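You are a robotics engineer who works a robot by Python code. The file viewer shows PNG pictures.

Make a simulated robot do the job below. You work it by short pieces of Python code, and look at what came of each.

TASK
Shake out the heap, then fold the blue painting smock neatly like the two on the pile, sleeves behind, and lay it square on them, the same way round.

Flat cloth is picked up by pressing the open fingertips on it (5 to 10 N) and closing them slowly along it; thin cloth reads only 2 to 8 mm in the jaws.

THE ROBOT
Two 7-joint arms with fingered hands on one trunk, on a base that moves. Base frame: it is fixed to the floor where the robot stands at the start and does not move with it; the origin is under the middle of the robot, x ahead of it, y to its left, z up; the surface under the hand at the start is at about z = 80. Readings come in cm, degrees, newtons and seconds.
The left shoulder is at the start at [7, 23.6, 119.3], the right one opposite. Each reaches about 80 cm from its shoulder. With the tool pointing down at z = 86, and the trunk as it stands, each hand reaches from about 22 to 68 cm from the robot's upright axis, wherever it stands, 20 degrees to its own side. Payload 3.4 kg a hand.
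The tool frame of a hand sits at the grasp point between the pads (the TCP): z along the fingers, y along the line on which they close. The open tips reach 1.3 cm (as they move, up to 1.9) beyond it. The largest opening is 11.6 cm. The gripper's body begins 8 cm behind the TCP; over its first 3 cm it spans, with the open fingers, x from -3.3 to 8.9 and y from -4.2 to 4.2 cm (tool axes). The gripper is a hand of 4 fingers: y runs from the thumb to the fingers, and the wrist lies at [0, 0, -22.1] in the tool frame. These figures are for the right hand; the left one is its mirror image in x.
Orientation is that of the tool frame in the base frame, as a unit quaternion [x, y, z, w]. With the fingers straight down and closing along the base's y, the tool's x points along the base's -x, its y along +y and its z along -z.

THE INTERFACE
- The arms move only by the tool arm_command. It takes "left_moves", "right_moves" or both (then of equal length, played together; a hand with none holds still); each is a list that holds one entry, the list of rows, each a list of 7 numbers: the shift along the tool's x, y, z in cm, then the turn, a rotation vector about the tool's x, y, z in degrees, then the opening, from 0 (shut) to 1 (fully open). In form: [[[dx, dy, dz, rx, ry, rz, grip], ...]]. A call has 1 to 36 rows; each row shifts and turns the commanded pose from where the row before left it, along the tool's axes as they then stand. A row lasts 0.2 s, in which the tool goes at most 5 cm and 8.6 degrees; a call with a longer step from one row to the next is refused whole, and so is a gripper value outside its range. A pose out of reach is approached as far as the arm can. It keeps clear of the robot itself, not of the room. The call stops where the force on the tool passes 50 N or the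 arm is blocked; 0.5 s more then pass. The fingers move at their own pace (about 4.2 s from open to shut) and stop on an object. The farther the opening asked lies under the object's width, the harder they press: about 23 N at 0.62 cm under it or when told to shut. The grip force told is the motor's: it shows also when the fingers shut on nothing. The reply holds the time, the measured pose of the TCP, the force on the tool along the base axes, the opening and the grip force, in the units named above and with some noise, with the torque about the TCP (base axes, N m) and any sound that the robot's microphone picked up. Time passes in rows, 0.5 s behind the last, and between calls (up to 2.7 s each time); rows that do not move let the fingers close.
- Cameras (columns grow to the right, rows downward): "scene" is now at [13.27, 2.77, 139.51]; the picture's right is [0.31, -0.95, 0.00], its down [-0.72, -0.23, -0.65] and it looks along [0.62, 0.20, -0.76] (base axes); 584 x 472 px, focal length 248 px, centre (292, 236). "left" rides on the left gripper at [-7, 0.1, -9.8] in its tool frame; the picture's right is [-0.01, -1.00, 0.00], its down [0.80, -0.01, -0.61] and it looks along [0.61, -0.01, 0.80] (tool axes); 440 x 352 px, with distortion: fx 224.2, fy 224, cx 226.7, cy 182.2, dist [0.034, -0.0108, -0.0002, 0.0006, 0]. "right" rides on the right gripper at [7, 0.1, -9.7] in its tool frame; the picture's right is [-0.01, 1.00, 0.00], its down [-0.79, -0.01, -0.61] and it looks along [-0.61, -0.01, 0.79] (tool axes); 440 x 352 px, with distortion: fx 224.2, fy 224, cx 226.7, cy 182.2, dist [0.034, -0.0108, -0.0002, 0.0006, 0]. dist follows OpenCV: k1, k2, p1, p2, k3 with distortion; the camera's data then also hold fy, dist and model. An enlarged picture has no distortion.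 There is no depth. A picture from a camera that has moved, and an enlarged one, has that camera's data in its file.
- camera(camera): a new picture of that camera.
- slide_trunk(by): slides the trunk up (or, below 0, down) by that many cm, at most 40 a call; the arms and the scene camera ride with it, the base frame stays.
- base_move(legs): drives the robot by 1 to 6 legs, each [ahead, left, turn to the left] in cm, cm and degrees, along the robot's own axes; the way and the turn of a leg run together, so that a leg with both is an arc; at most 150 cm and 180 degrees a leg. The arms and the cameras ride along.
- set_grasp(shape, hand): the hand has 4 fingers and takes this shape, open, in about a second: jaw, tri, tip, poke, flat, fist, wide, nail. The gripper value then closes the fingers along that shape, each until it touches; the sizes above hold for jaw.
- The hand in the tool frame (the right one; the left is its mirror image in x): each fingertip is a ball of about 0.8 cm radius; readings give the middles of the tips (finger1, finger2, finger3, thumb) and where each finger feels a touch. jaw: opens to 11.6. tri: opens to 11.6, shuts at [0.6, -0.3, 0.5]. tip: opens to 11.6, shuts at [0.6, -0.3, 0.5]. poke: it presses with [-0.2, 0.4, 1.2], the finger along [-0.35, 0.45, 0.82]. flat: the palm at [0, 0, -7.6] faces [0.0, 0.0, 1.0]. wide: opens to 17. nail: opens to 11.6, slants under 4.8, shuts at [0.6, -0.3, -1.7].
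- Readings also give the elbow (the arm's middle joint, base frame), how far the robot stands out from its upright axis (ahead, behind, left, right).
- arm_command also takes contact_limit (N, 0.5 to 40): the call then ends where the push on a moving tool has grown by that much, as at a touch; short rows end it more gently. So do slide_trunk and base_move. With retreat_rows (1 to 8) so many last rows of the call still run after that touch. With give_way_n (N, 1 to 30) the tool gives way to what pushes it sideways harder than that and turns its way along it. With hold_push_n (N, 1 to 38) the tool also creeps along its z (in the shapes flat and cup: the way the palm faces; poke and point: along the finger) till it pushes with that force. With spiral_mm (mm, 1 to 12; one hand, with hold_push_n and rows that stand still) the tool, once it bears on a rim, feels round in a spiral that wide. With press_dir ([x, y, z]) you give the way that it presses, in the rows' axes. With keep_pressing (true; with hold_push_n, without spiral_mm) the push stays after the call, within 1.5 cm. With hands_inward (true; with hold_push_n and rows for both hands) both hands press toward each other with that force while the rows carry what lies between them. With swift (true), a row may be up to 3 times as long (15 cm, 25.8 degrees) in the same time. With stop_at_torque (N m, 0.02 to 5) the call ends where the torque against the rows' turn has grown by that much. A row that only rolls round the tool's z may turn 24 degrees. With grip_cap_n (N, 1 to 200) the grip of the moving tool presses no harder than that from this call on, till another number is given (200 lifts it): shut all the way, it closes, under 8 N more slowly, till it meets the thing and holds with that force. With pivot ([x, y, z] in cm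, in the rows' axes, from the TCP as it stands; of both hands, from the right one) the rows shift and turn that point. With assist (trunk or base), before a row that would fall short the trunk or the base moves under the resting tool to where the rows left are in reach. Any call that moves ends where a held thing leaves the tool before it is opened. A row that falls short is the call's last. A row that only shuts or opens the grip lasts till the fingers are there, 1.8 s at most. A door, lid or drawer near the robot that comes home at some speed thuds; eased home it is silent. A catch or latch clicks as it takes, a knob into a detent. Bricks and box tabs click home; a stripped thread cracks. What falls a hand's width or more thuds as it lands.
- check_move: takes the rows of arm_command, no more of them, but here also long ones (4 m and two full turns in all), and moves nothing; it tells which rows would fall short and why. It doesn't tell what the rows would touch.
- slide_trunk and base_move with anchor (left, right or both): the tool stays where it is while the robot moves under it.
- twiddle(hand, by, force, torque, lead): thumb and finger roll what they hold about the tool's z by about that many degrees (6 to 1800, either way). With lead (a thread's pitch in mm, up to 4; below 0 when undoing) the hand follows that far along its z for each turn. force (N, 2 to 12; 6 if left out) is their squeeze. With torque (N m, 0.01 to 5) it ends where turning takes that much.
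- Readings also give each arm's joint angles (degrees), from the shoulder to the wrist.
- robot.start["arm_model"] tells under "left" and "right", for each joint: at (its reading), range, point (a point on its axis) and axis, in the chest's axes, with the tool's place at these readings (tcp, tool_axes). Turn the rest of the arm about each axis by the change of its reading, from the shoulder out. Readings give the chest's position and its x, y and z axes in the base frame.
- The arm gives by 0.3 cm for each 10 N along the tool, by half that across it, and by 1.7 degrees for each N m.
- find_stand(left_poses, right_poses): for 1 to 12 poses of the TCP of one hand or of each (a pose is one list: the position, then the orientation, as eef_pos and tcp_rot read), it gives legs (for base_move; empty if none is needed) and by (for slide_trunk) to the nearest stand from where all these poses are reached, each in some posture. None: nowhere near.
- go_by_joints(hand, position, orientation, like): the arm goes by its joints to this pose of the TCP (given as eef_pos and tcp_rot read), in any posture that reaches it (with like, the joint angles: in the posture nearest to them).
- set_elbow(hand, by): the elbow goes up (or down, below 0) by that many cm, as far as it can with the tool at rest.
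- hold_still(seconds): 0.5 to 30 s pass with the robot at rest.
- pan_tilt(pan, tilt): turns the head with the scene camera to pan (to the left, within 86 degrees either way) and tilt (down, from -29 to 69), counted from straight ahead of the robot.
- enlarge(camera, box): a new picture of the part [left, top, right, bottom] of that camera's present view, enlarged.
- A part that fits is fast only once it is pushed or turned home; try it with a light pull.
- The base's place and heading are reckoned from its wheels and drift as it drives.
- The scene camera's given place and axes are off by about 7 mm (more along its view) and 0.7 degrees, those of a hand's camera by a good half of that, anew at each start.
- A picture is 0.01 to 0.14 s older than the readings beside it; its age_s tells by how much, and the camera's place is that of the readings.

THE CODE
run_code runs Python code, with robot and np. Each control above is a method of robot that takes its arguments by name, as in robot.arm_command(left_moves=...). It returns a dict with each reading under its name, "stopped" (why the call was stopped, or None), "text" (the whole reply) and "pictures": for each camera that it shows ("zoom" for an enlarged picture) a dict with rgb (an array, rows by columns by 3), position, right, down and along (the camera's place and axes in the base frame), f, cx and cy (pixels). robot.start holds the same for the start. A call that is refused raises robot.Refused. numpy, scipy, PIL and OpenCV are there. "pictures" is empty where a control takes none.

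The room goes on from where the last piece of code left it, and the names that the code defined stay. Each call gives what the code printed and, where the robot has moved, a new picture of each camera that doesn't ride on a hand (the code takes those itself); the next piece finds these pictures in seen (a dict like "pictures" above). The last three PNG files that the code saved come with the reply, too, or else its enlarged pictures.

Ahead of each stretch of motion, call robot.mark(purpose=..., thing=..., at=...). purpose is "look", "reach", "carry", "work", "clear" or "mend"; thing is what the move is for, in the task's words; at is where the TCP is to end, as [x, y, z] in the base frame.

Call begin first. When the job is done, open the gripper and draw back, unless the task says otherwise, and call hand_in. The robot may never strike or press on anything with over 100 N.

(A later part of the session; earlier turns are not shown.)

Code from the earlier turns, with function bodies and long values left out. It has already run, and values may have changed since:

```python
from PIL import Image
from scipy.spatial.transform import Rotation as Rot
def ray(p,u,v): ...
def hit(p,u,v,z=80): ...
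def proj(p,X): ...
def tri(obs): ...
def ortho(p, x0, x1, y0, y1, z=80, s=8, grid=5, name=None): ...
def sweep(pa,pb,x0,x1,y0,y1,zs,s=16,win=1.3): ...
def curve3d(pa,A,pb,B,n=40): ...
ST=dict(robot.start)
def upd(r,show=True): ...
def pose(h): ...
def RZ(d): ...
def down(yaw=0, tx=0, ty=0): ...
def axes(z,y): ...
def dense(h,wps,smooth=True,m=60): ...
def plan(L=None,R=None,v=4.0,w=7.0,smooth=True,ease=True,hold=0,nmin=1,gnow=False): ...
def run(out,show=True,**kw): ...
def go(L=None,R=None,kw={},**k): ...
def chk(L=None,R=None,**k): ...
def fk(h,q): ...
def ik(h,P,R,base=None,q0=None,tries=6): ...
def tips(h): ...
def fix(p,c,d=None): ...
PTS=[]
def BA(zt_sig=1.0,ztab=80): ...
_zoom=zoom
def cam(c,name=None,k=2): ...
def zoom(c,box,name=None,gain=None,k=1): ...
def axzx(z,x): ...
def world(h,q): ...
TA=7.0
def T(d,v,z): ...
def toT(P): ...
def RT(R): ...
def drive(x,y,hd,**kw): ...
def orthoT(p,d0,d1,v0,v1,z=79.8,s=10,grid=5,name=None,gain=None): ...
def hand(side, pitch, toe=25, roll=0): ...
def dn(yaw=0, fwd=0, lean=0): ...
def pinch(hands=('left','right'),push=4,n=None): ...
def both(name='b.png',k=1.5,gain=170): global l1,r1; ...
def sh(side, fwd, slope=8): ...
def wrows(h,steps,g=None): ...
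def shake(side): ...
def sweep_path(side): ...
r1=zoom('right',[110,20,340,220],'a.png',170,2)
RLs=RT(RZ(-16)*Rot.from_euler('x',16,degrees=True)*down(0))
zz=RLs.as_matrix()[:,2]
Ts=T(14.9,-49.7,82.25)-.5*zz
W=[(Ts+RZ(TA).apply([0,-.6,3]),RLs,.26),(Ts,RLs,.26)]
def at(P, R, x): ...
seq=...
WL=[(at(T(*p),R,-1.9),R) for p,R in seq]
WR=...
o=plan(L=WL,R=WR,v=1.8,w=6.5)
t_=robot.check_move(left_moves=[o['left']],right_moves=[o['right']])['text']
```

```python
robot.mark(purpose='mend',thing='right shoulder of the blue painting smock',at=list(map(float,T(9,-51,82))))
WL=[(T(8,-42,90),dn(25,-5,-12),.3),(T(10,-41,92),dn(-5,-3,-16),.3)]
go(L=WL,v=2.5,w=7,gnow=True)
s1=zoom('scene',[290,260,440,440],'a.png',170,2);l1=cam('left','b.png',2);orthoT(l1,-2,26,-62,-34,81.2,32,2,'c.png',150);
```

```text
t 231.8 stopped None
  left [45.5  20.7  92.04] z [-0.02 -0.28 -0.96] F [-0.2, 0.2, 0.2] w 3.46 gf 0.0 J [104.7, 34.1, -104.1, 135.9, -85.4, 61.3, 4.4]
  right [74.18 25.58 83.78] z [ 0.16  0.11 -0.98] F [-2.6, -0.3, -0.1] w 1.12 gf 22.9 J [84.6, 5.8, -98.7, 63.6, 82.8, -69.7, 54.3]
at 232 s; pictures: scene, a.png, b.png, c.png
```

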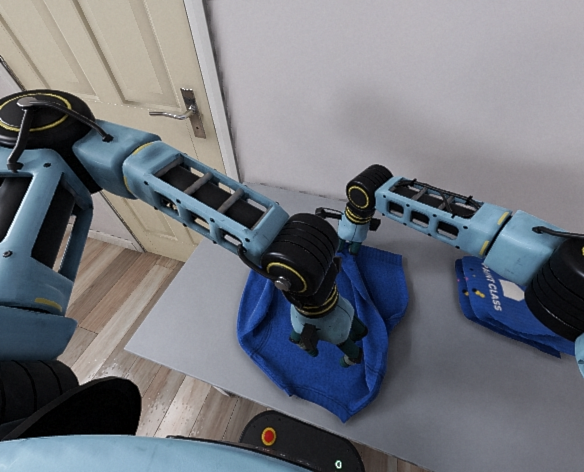

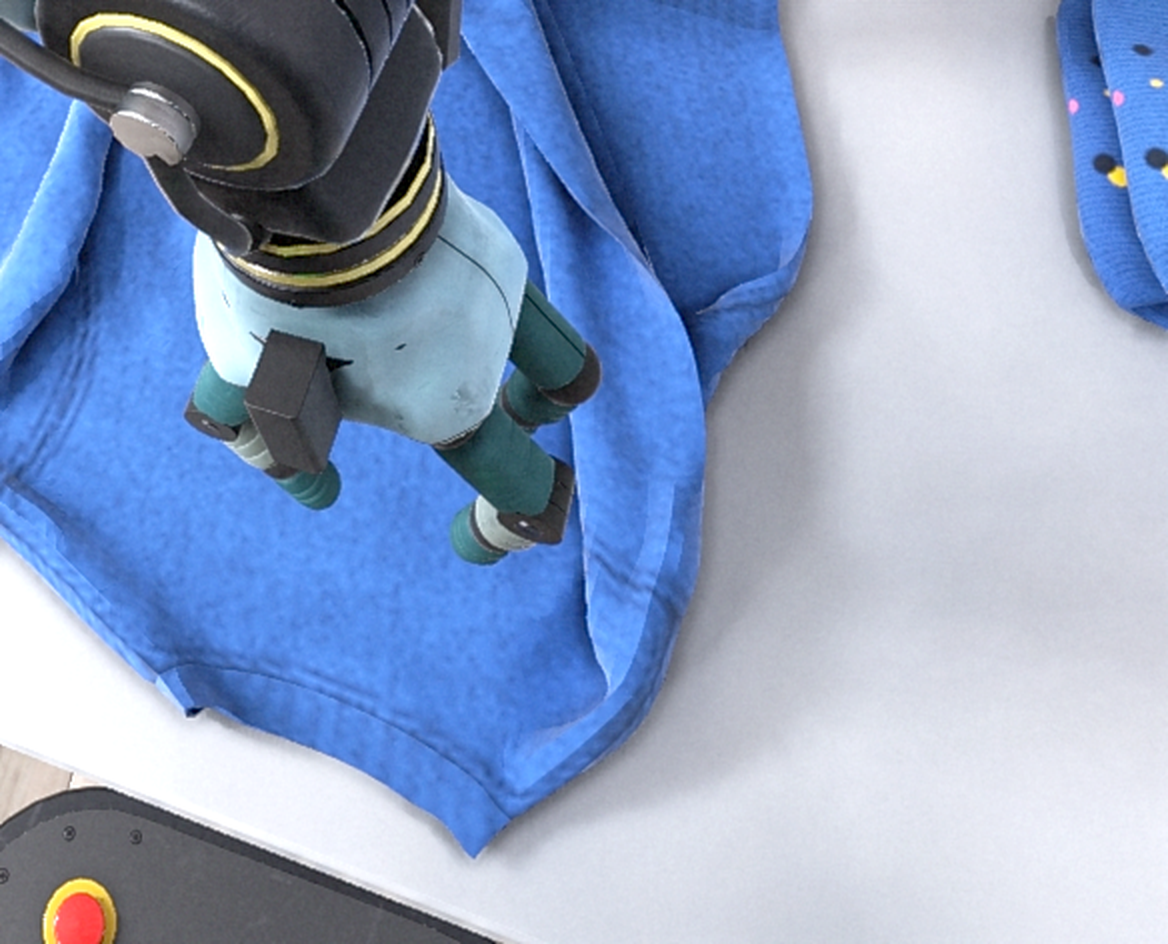

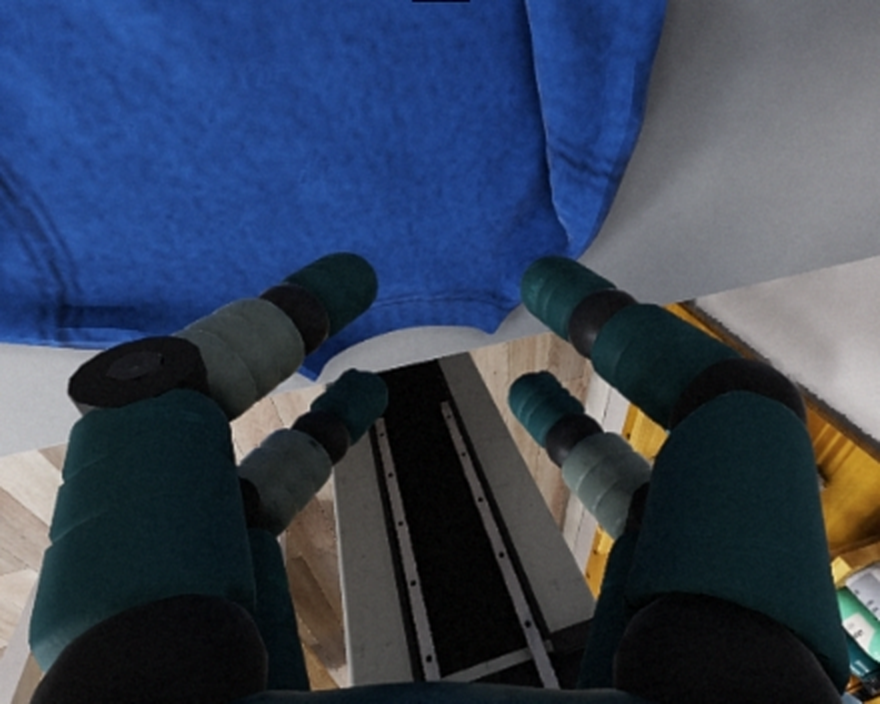

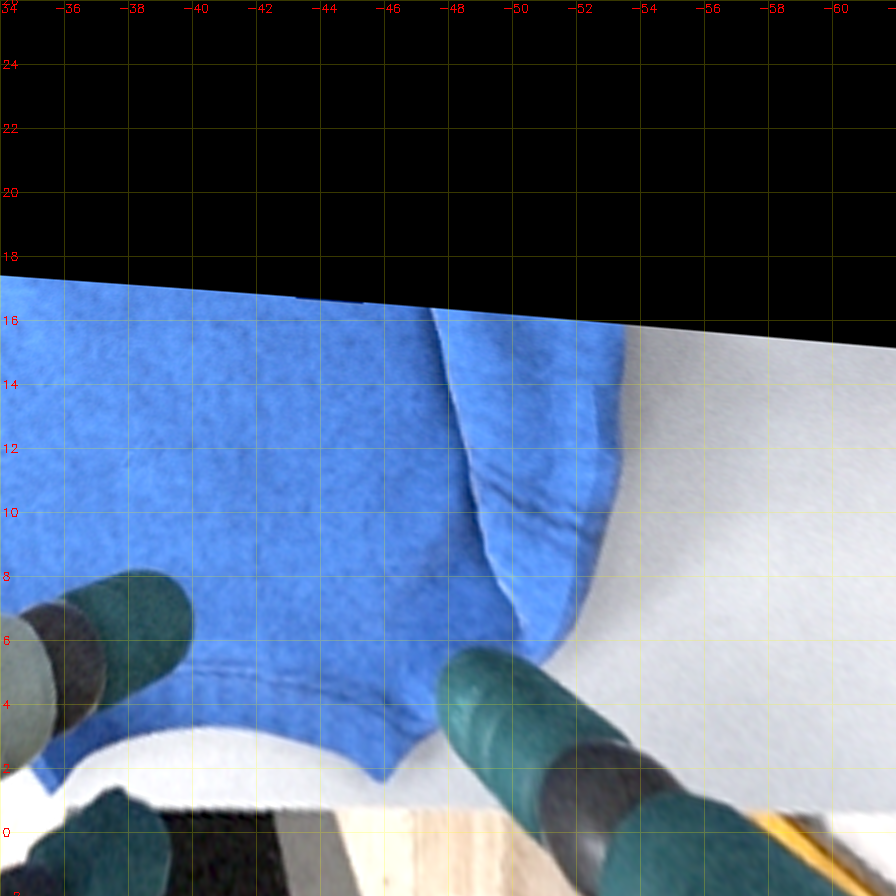

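```python
zt2=_zoom('left',[140,110,310,246]);Image.fromarray(zt2['rgb']).resize((880,704),Image.LANCZOS).save('a.png')
zl=_zoom('left',[240,20,350,140]);im=np.clip((zl['rgb']/140)**0.7*255,0,255).astype(np.uint8);Image.fromarray(im).resize((880,704),Image.LANCZOS).save('b.png')
zs2=_zoom('scene',[320,335,400,425]);im=np.clip((zs2['rgb']/150)**0.7*255,0,255).astype(np.uint8);Image.fromarray(im).resize((1168,944),Image.LANCZOS).save('c.png')
print(ST['left_fingertips']);print(proj(fix(zt2,'left'),tips('left'))*2,zt2['f']*2*.8/np.linalg.norm(tips('left')-zt2['position'],axis=1));print(proj(fix(zs2,'scene'),tips('left'))*2)
```

```text
[[-1.86, 2.58, 0.54], [1.92, 2.57, 0.46], [1.92, -2.53, 0.48], [-1.8, -2.53, 0.52]]
[[168.36 130.13]
 [212.47 435.41]
 [654.84 438.23]
 [700.71 142.51]] [78.82 67.3  67.28 78.85]
[[150.64 -45.95]
 [ 72.92 169.66]
 [385.76 275.18]
 [449.12  44.06]]
at 232 s; pictures: a.png, b.png, c.png
```

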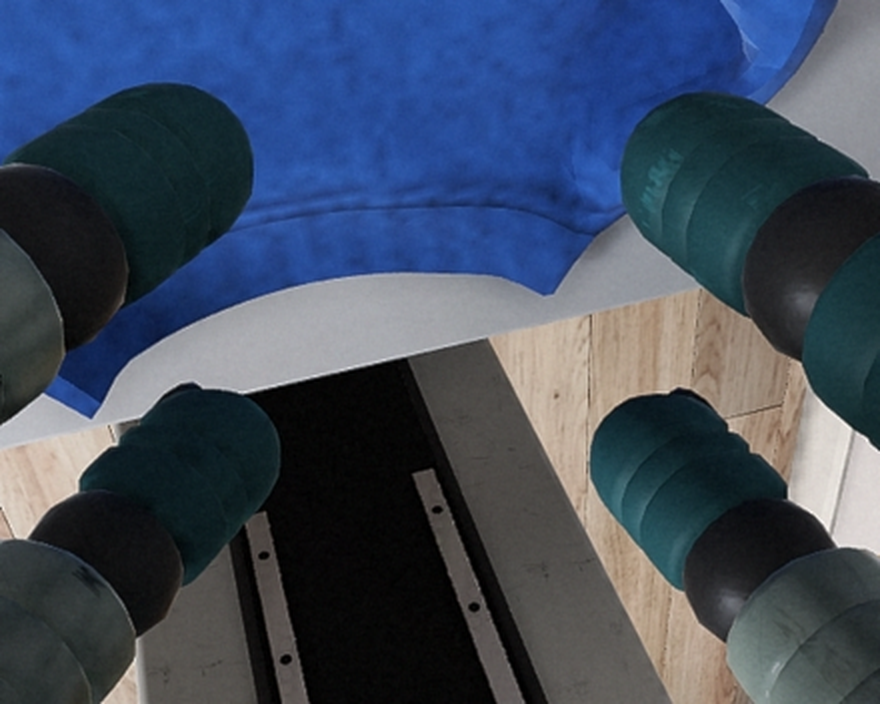

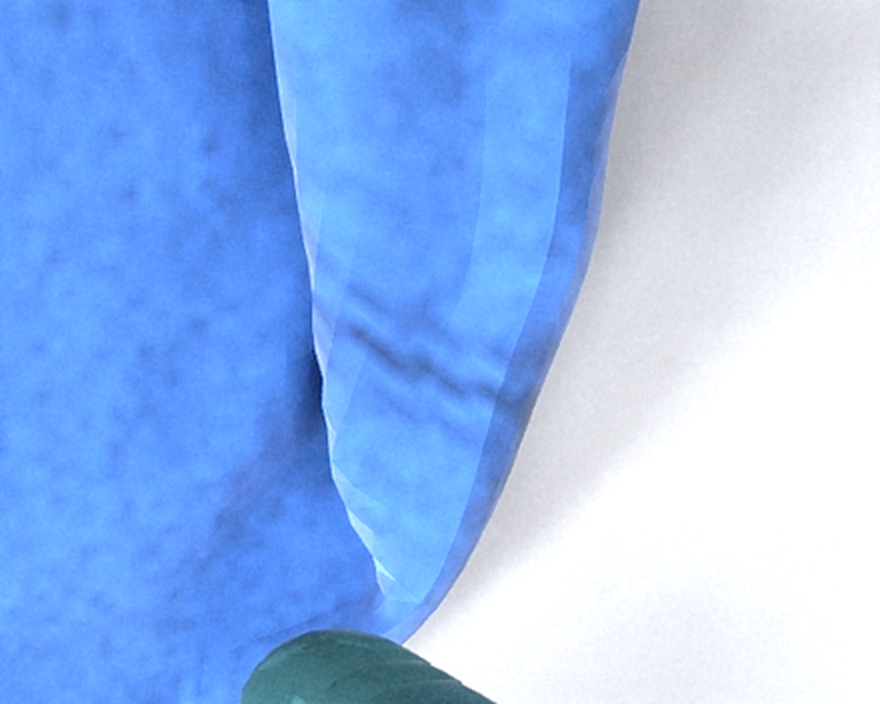

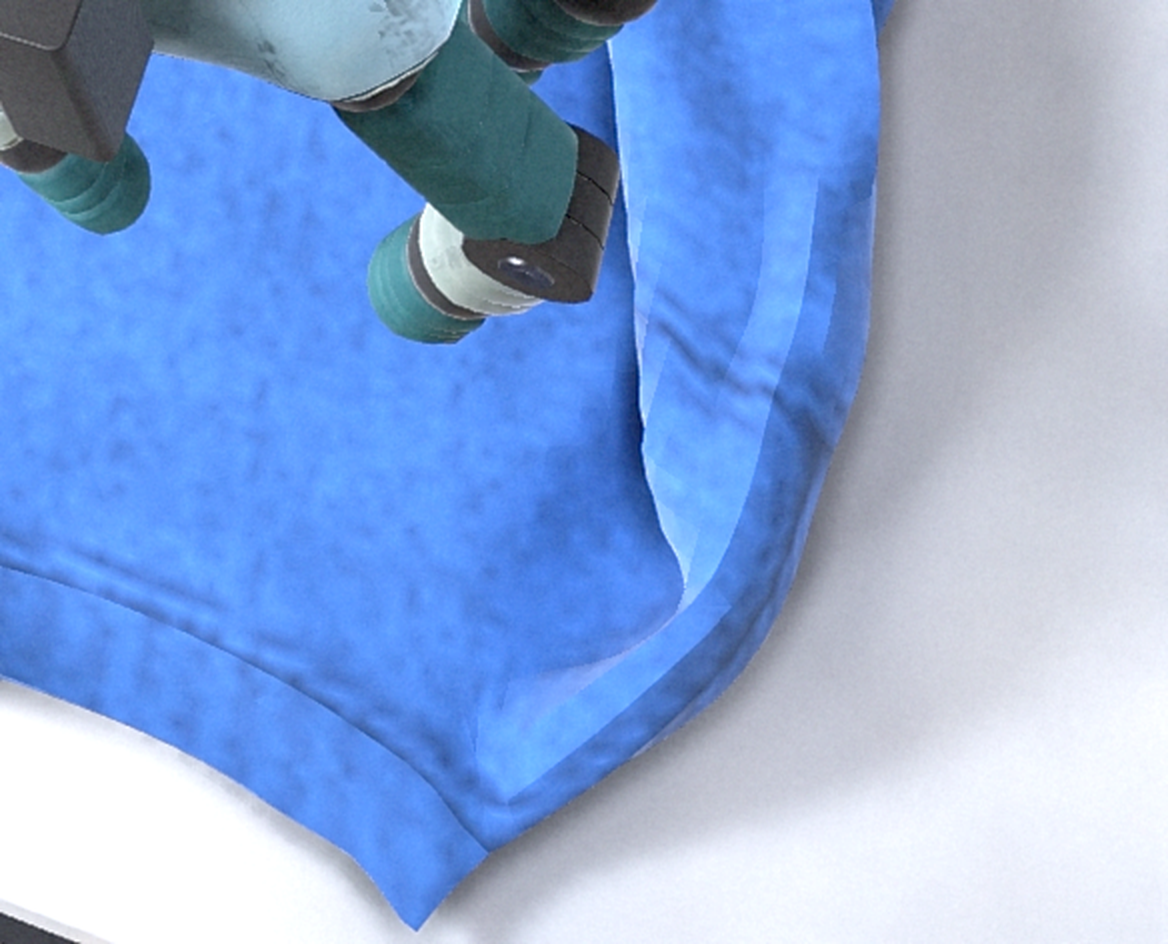

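```python
TPl=tips('left')
for X,uv in zip(TPl,[(172,165),(212,458),(658,460),(702,173)]): PTS.append(([('left',zt2,uv[0]/2,uv[1]/2)],X,0))
PTS.append(([('scene',zs2,98/2,182/2)],TPl[1],0));PTS.append(([('scene',zs2,422/2,288/2)],TPl[2],0))
PTS.append(([('scene',zs2,416/2,931/2),('left',zt2,548/2,295/2)],None,0))
PTS.append(([('scene',zs2,488/2,852/2),('left',zt2,593/2,237/2)],None,0))
PTS.append(([('scene',zs2,775/2,395/2),('left',zl,497/2,398/2)],None,0))
PTS.append(([('scene',zs2,672/2,332/2),('left',zl,352/2,330/2)],None,0))
BA(zt_sig=.1,ztab=80)
for A_,B_ in [((775,395),(497,398)),((672,332),(352,330)),((722,378),(422,368)),((825,435),(524,410)),((416,931),None),((690,590),(385,590))]:
    if B_: X,e=tri([(fix(zs2,'scene'),A_[0]/2,A_[1]/2),(fix(zl,'left'),B_[0]/2,B_[1]/2)]);print(toT(X),e)
```

```text
{'scene': array([-0.59, -0.07,  0.07, -0.17,  0.4 ,  0.61]), 'left': array([ 0.01, -0.19,  0.14, -0.25,  0.23,  0.04]), 'right': array([ 0.09,  0.19,  0.38, -0.14, -0.1 ,  0.02])} ztable 79.99032039712928 cost 10.668982987958676
[[ 75.46 -15.97  84.52]
 [ 77.08 -10.1   85.06]
 [ 72.65 -10.6   85.31]
 [ 70.86  -6.39  85.3 ]
 [ 65.31 -23.68  83.49]
 [ 65.24 -22.52  80.99]
 [ 46.16  21.53  85.93]
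 [ 45.52  19.35  86.37]
 [ 56.03  13.07  86.08]
 [ 30.99  59.78  79.93]
 [ 90.05  66.38  80.03]
 [ 37.61  14.52  80.8 ]
 [ 39.13  13.68  80.92]
 [ 47.16  11.16  83.47]
 [ 47.81  12.9   82.06]]
[ 10.46 -50.7   83.47] [0.01, 0.01]
[ 11.33 -49.08  82.07] [0.08, 0.08]
[ 10.73 -49.98  82.51] [0.02, 0.02]
[ 10.1  -51.56  83.12] [0.14, 0.14]
[  7.24 -49.74  82.54] [0.03, 0.03]
at 232 s; pictures: none, as the robot has not moved
```

```python
RLs=RT(RZ(-8)*Rot.from_euler('x',6,degrees=True)*down(0))
zz=RLs.as_matrix()[:,2];Ts=T(12.2,-50.7,81.75)-.5*zz
print(toT(RLs.apply([[1.9,2.4,.5],[-1.9,2.4,.5],[-1.9,-2.4,.5],[1.9,-2.4,.5]])+Ts))
W=[(Ts+RZ(TA).apply([0,0,5]),RLs,.28),(Ts,RLs,.28)]
o=plan(L=W,v=2,w=6,gnow=True)
t_=robot.check_move(left_moves=[o['left']])['text'];print(t_)
if 'every row is in reach' in t_:
    run(o);l2=zoom('left',[110,20,340,220],'a.png',140,2)
    run({'left':[[0,0,0,0,0,0,0.]]*2});l2=zoom('left',[110,20,340,220],'b.png',140,2);print(ST['left_fingertips'])
```

```text
[[ 10.65 -48.07  82.  ]
 [ 14.41 -48.6   82.  ]
 [ 13.75 -53.33  81.5 ]
 [  9.99 -52.8   81.5 ]]
every row is in reach
left fingertips at the last pose, as now bent (base frame): [[50.8, 13.8, 82.0], [47.0, 13.9, 82.0], [46.9, 8.8, 81.4], [50.6, 8.8, 81.5]]
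t 234.4 stopped None
  left [48.86 11.23 82.25] z [ 0.    0.1  -0.99] F [-0.3, 0.1, 0.6] w 3.17 gf 0.1 J [96.9, -9.5, -112.2, 97.6, -85.2, 72.1, 6.5]
  right [74.19 25.51 83.78] z [ 0.16  0.11 -0.98] F [-2.9, -0.1, -0.6] w 1.12 gf 22.8 J [84.6, 5.8, -98.7, 63.7, 82.8, -69.7, 54.3]
t 236.6 stopped None
  left [48.88 11.26 82.28] z [ 0.    0.1  -0.99] F [-0.1, 0.5, 1.4] w 0.0 gf 23.3 J [97.0, -9.4, -112.1, 97.6, -85.3, 72.1, 6.6]
  right [74.19 25.52 83.78] z [ 0.16  0.11 -0.98] F [-2.8, 0.0, -0.3] w 1.12 gf 23.0 J [84.6, 5.8, -98.7, 63.6, 82.8, -69.7, 54.3]
[[-1.94, 0.88, 0.62], [1.94, 0.8, 0.69], [1.85, -0.8, 0.71], [-1.8, -0.76, 0.65]]
at 237 s; pictures: scene, a.png, b.png
```

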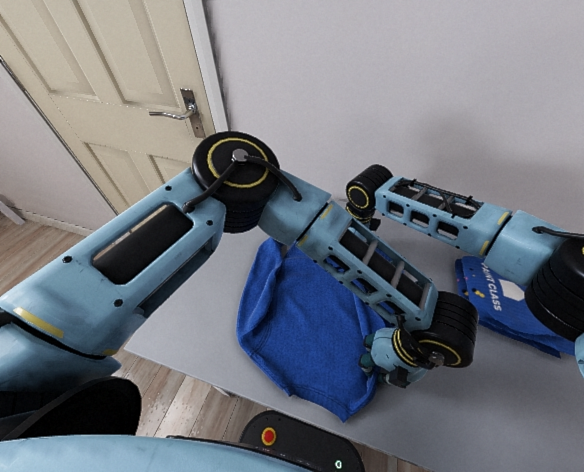

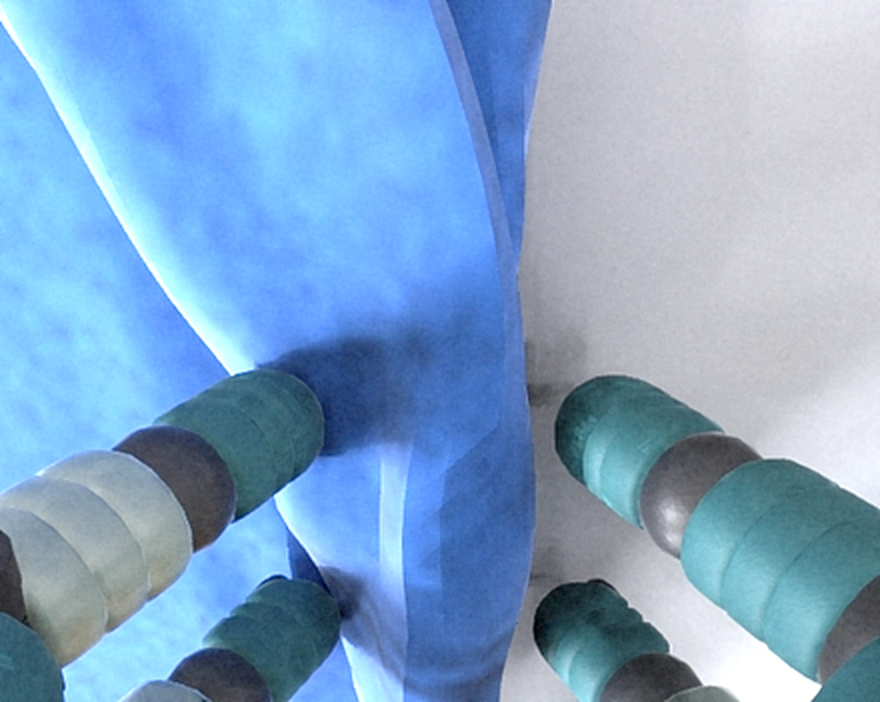

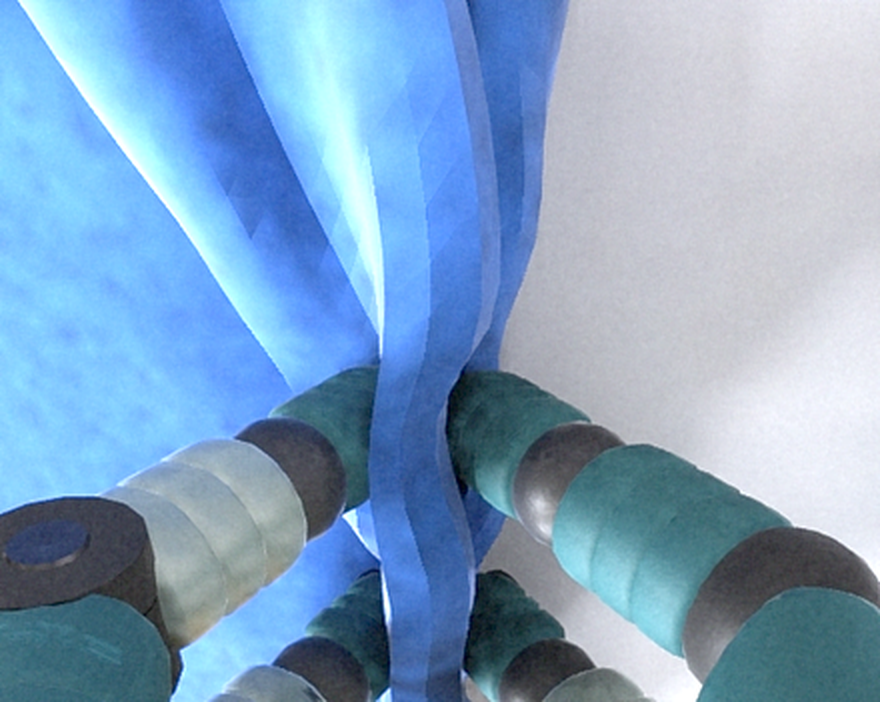

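```python
WL=[(T(10.4,-50.6,85.8),dn(5,-3,2)),(T(9.1,-47.3,86.2),dn(28,-3,-8)),(T(8.6,-43.9,83.2),dn(48,-2,-18))]
o=plan(L=WL,v=1.5,w=6)
t_=robot.check_move(left_moves=[o['left']])['text'];print(t_)
if 'every row is in reach' in t_:
    robot.mark(purpose='work',thing='fold the right shoulder of the blue painting smock behind',at=list(map(float,WL[-1][0])))
    run(o)
    s1=zoom('scene',[215,200,465,440],'a.png',170,2);both('c.png');orthoT(s1,-2,48,-70,-12,80.8,18,2,'b.png',170);
```

```text
every row is in reach
left fingertips at the last pose, as now bent (base frame): [[44.8, 19.4, 81.9], [42.7, 16.4, 82.8], [44.0, 15.5, 83.1], [46.1, 18.5, 82.2]]
t 243.9 stopped None
  left [44.46 17.65 83.16] z [ 0.   -0.31 -0.95] F [0.2, -0.1, -0.1] w 0.0 gf 23.0 J [97.8, 23.0, -117.4, 131.6, -106.3, 49.6, 69.5]
  right [74.18 25.56 83.77] z [ 0.16  0.11 -0.98] F [-3.4, 0.2, -0.6] w 1.12 gf 23.0 J [84.6, 5.8, -98.7, 63.6, 82.8, -69.7, 54.3]
at 246 s; pictures: scene, a.png, c.png, b.png
```

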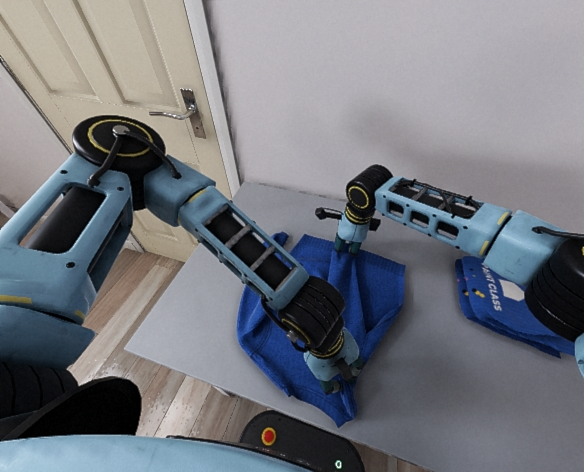

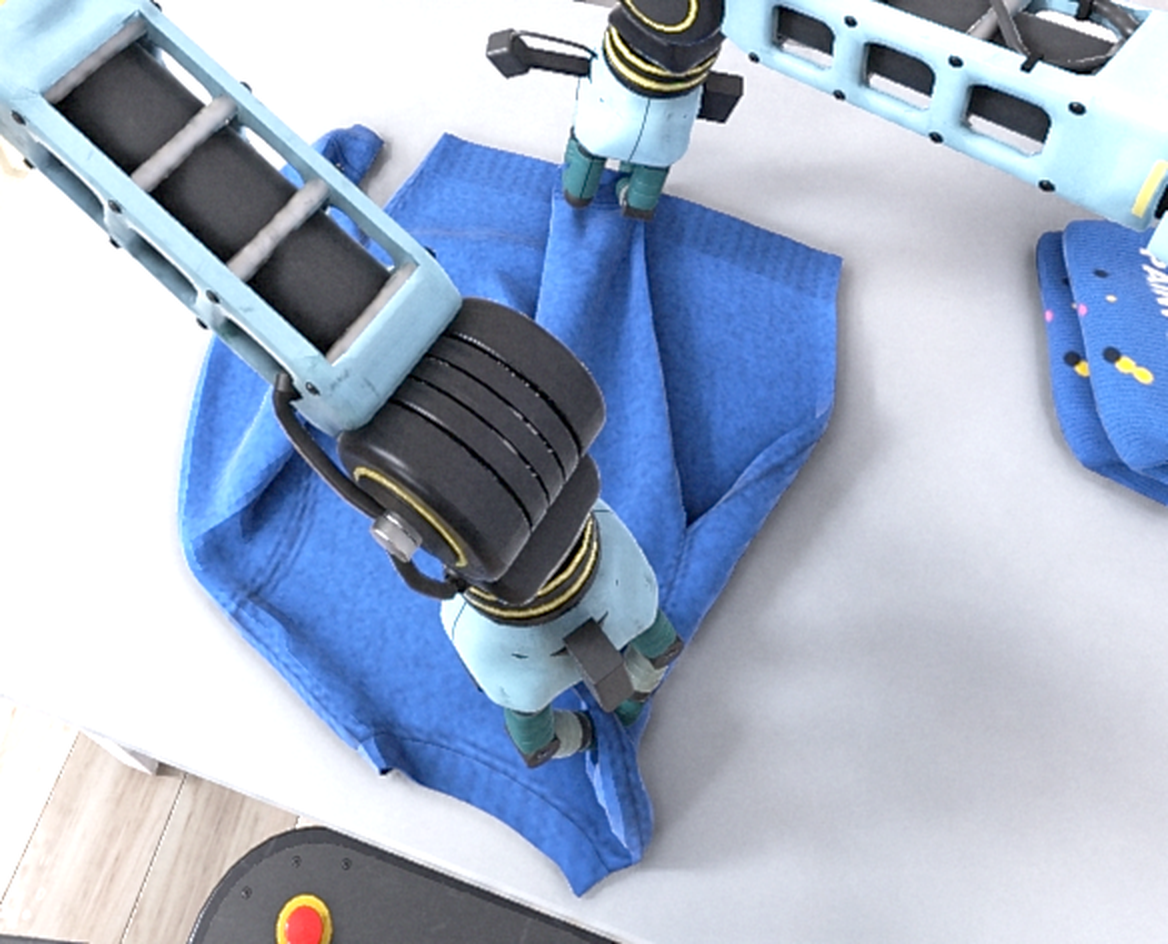

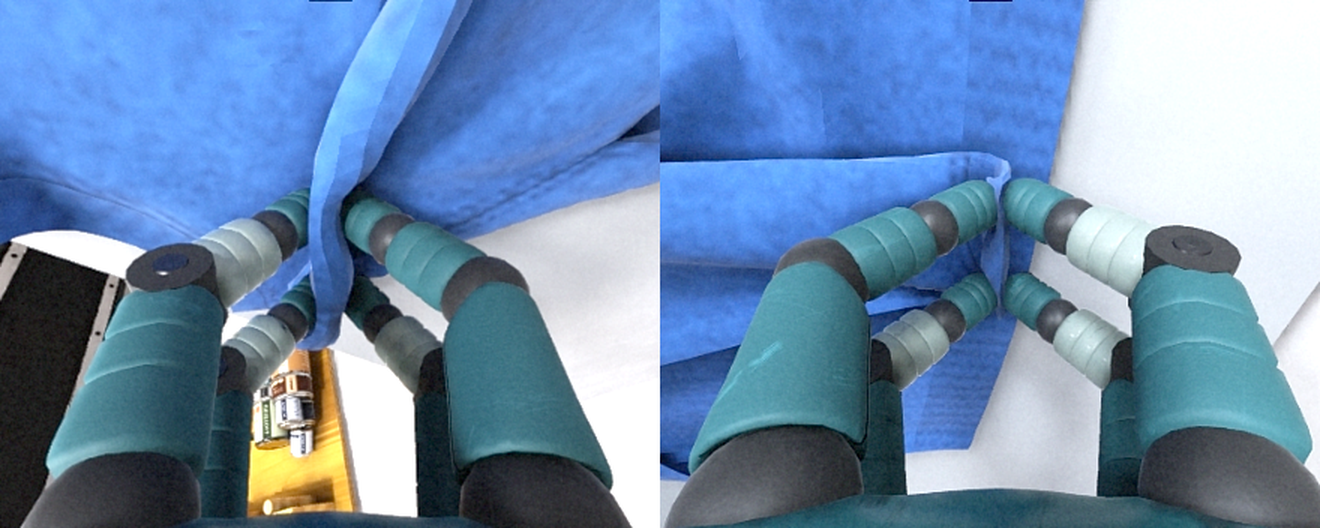

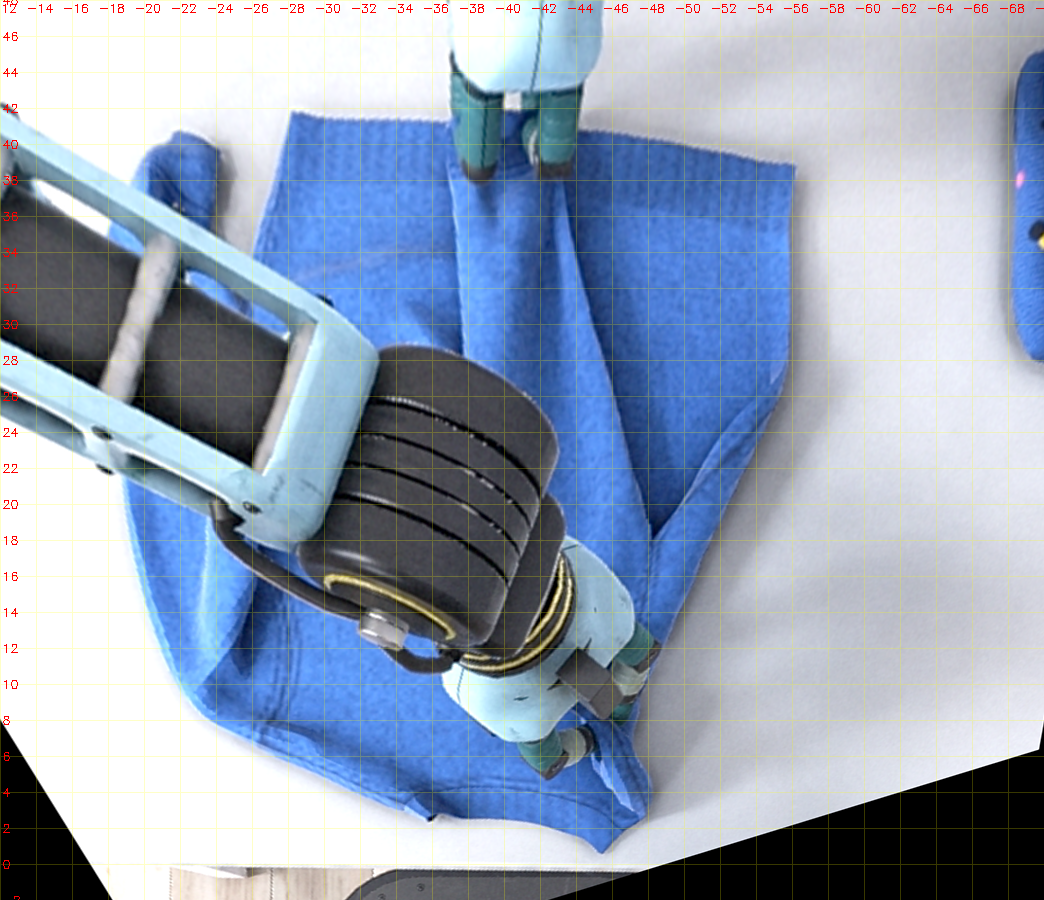

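```python
go(L=[(T(10.4,-45.6,82.9),dn(38,-2,-16))],R=[(T(38.4,-39.8,82.7),dn(-86,4,5))],v=1,w=5)
run({'right':[[0,0,0,0,0,0,.22]]},show=False)
robot.mark(purpose='reach',thing='right hem corner of the blue painting smock',at=list(map(float,T(36.3,-54.8,81.5))))
WR=[(T(38.6,-40.5,87),dn(-80,4,3),.28),(T(37.5,-49,89),dn(-40,2,0)),(T(36.3,-54.8,86),dn(-3,0,0))]
go(R=WR,v=2.5,w=7.5)
s1=zoom('scene',[215,200,465,440],'a.png',170,2);both('c.png')
Image.fromarray(np.hstack([orthoT(s1,-2,48,-70,-22,80.8,14,2,gain=170),orthoT(r1,25,48,-66,-44,80.4,700/23,2,gain=170)[:700]])).save('b.png')
```

```text
t 250.7 stopped None
  left [46.45 16.2  82.89] z [ 0.   -0.28 -0.96] F [-0.5, 0.0, -0.4] w 0.0 gf 23.2 J [99.2, 17.7, -117.2, 125.4, -101.3, 49.3, 57.0]
  right [73.54 25.36 82.72] z [ 0.06  0.09 -0.99] F [-2.4, 0.1, -0.1] w 1.12 gf 23.2 J [82.5, 3.0, -97.0, 56.4, 87.0, -73.2, 50.1]
t 255.9 stopped None
  left [46.47 16.15 82.89] z [ 0.   -0.28 -0.96] F [-0.6, 0.2, 0.2] w 0.0 gf 22.9 J [99.1, 17.6, -117.3, 125.3, -101.5, 49.2, 57.1]
  right [73.31 10.12 85.96] z [-0.01  0.   -1.  ] F [0.0, 0.3, 0.2] w 3.24 gf 0.1 J [87.4, 28.8, -97.3, 78.9, 89.7, -81.0, -36.3]
at 258 s; pictures: scene, a.png, c.png, b.png
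```

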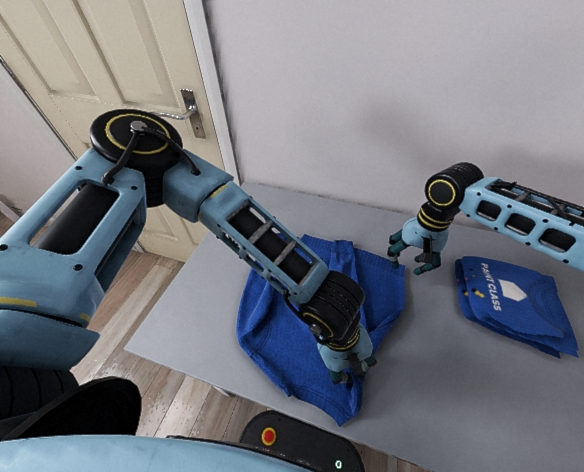

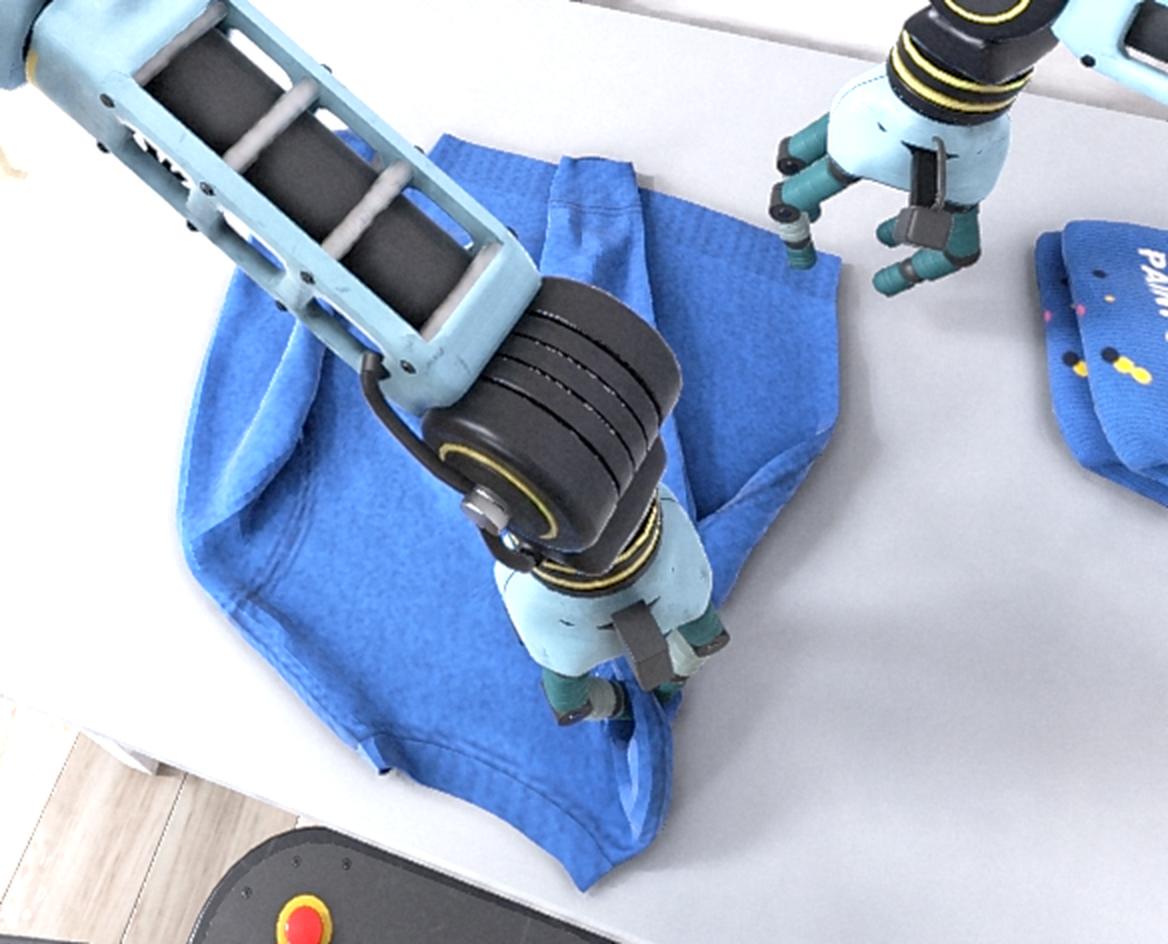

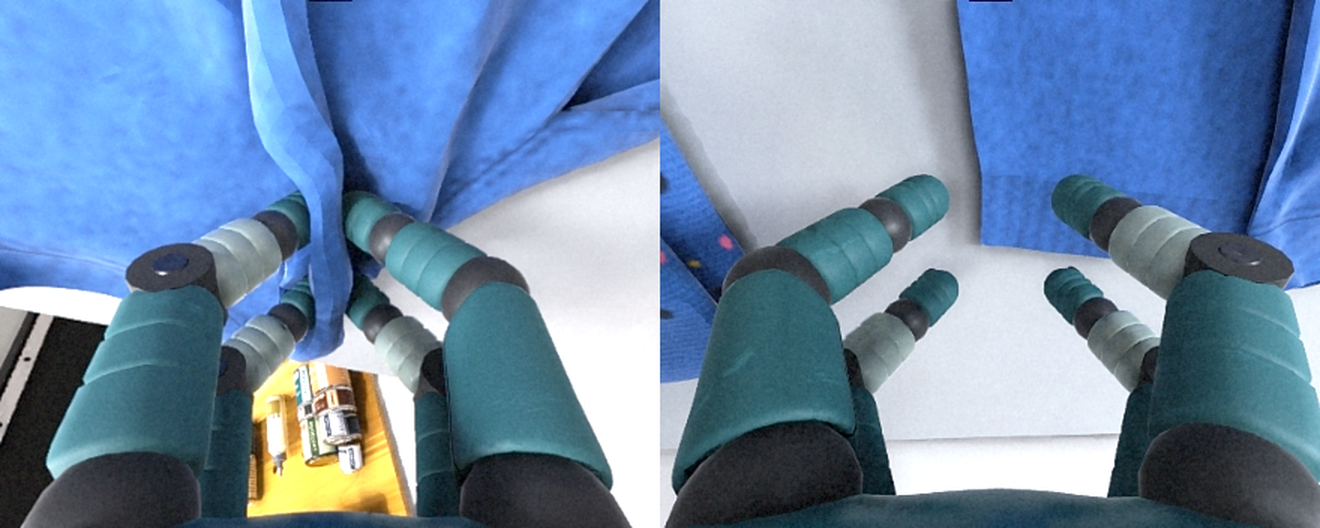

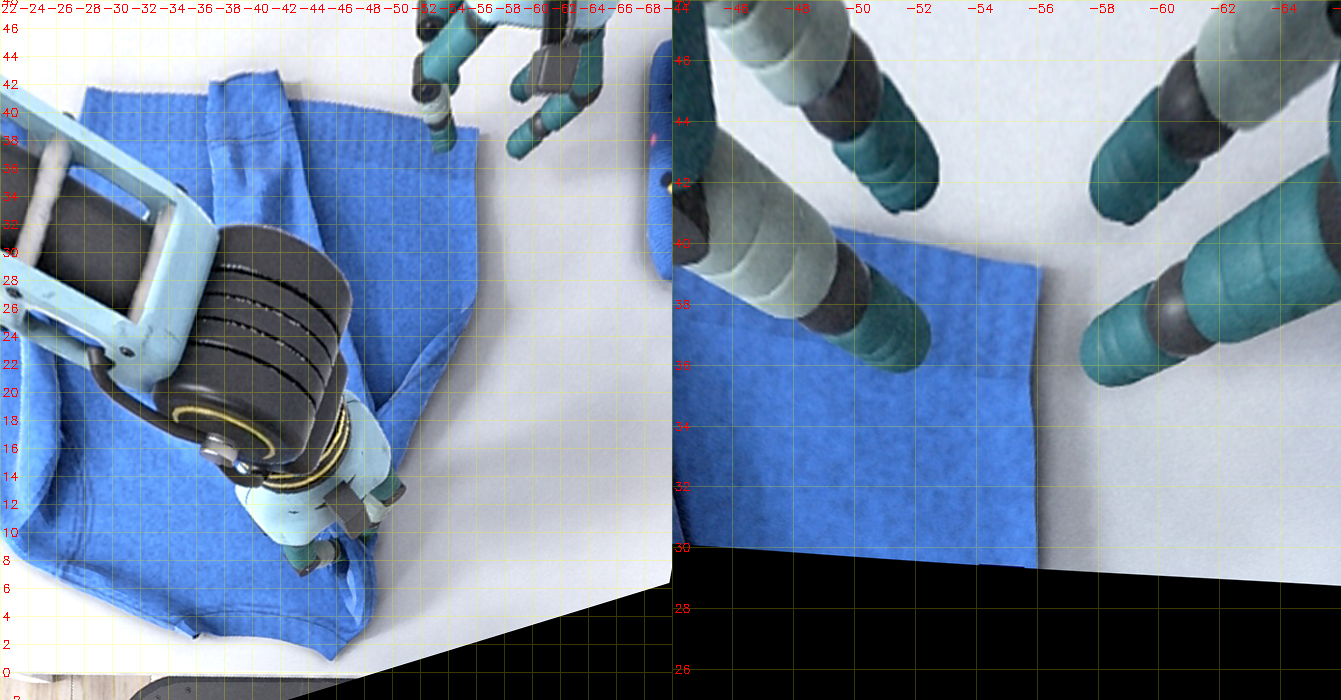

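```python
go(R=[(T(36.2,-54.8,81.7),dn(0),.24)],v=2,w=5,gnow=True)
run({'right':[[0,0,0,0,0,0,.24]]*3},hold_push_n=6,show=False)
pinch(('right',),push=6,n=3);r1=zoom('right',[110,20,340,220],'a.png',170,2)
```

```text
t 262.9 stopped None
  left [46.46 16.15 82.89] z [ 0.   -0.28 -0.96] F [-0.7, 0.1, -0.1] w 0.0 gf 22.8 J [99.1, 17.6, -117.3, 125.3, -101.5, 49.2, 57.1]
  right [73.18 10.23 81.7 ] z [ 0.  0. -1.] F [0.2, 0.0, 0.7] w 2.77 gf 0.1 J [84.3, 27.2, -100.4, 76.7, 87.9, -76.1, -40.1]
t 266.6 stopped None
  left [46.43 16.16 82.9 ] z [ 0.   -0.28 -0.96] F [-0.4, -0.1, 0.0] w 0.0 gf 23.2 J [99.1, 17.6, -117.3, 125.2, -101.5, 49.2, 57.0]
  right [73.2  10.22 81.31] z [ 0.  0. -1.] F [-0.2, 0.1, 6.1] w 1.33 gf 22.7 J [83.8, 27.1, -100.5, 76.4, 87.5, -75.5, -40.2]
right [[1.84, 0.71, 0.08], [-1.93, 0.82, 0.1], [-1.89, -0.84, 0.12], [1.91, -0.85, 0.21]] None
at 267 s; pictures: scene, a.png
```

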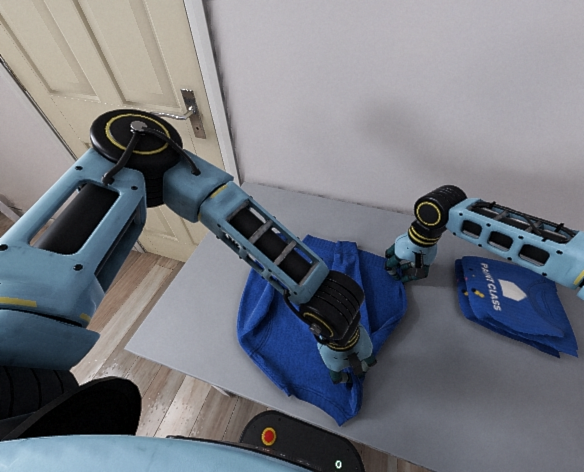

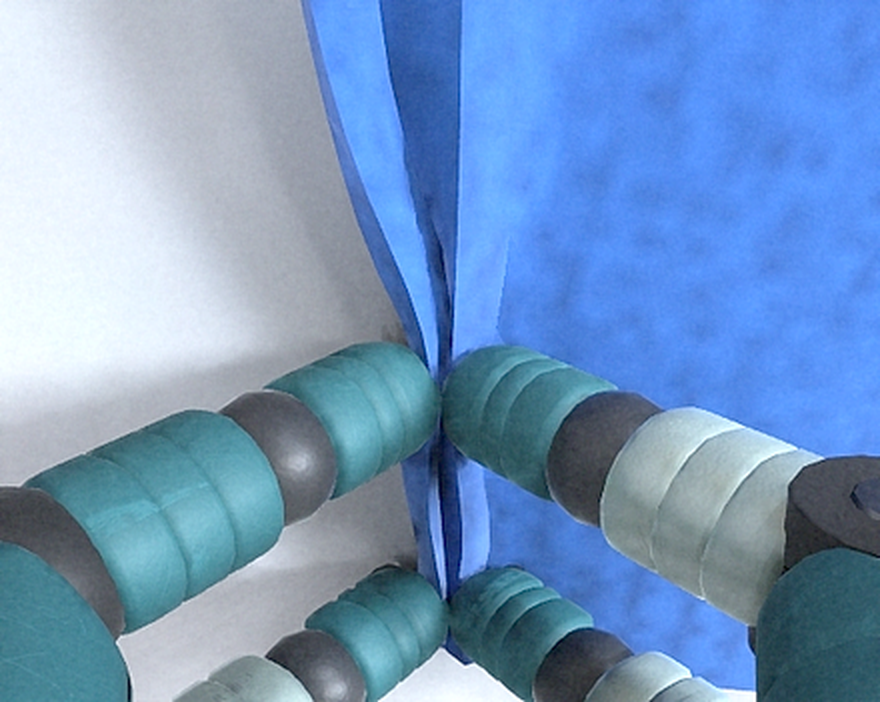

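```python
WR=[(T(38.2,-54.2,83.5),dn(0,2,3)),(T(39.3,-51.3,85.5),dn(0,5,0)),(T(39.6,-48,85),dn(0,7,-10)),(T(39.6,-45.8,83.3),dn(0,8,-20))]
o=plan(R=WR,v=1.3,w=5)
t_=robot.check_move(right_moves=[o['right']])['text'];print(t_)
if 'every row is in reach' in t_:
    robot.mark(purpose='work',thing='fold the right side of the blue painting smock behind',at=list(map(float,WR[-1][0])))
    run(o)
    s1=zoom('scene',[215,200,465,440],'a.png',170,2);both('c.png');orthoT(s1,-2,48,-70,-12,80.8,18,2,'b.png',170);
```

```text
every row is in reach
right fingertips at the last pose, as now bent (base frame): [[73.6, 19.9, 82.5], [77.3, 20.6, 82.9], [77.5, 19.2, 83.5], [73.8, 18.4, 82.9]]
t 269.9 stopped None
  left [46.47 16.21 82.89] z [ 0.   -0.28 -0.96] F [0.1, -0.3, -0.3] w 0.0 gf 23.1 J [99.1, 17.6, -117.3, 125.3, -101.6, 49.2, 57.1]
  right [75.54 19.66 83.12] z [ 0.18 -0.32 -0.93] F [0.3, 0.1, 0.3] w 1.3 gf 22.7 J [84.7, -6.1, -105.7, 46.7, 77.8, -86.8, -35.7]
at 271 s; pictures: scene, a.png, c.png, b.png
```

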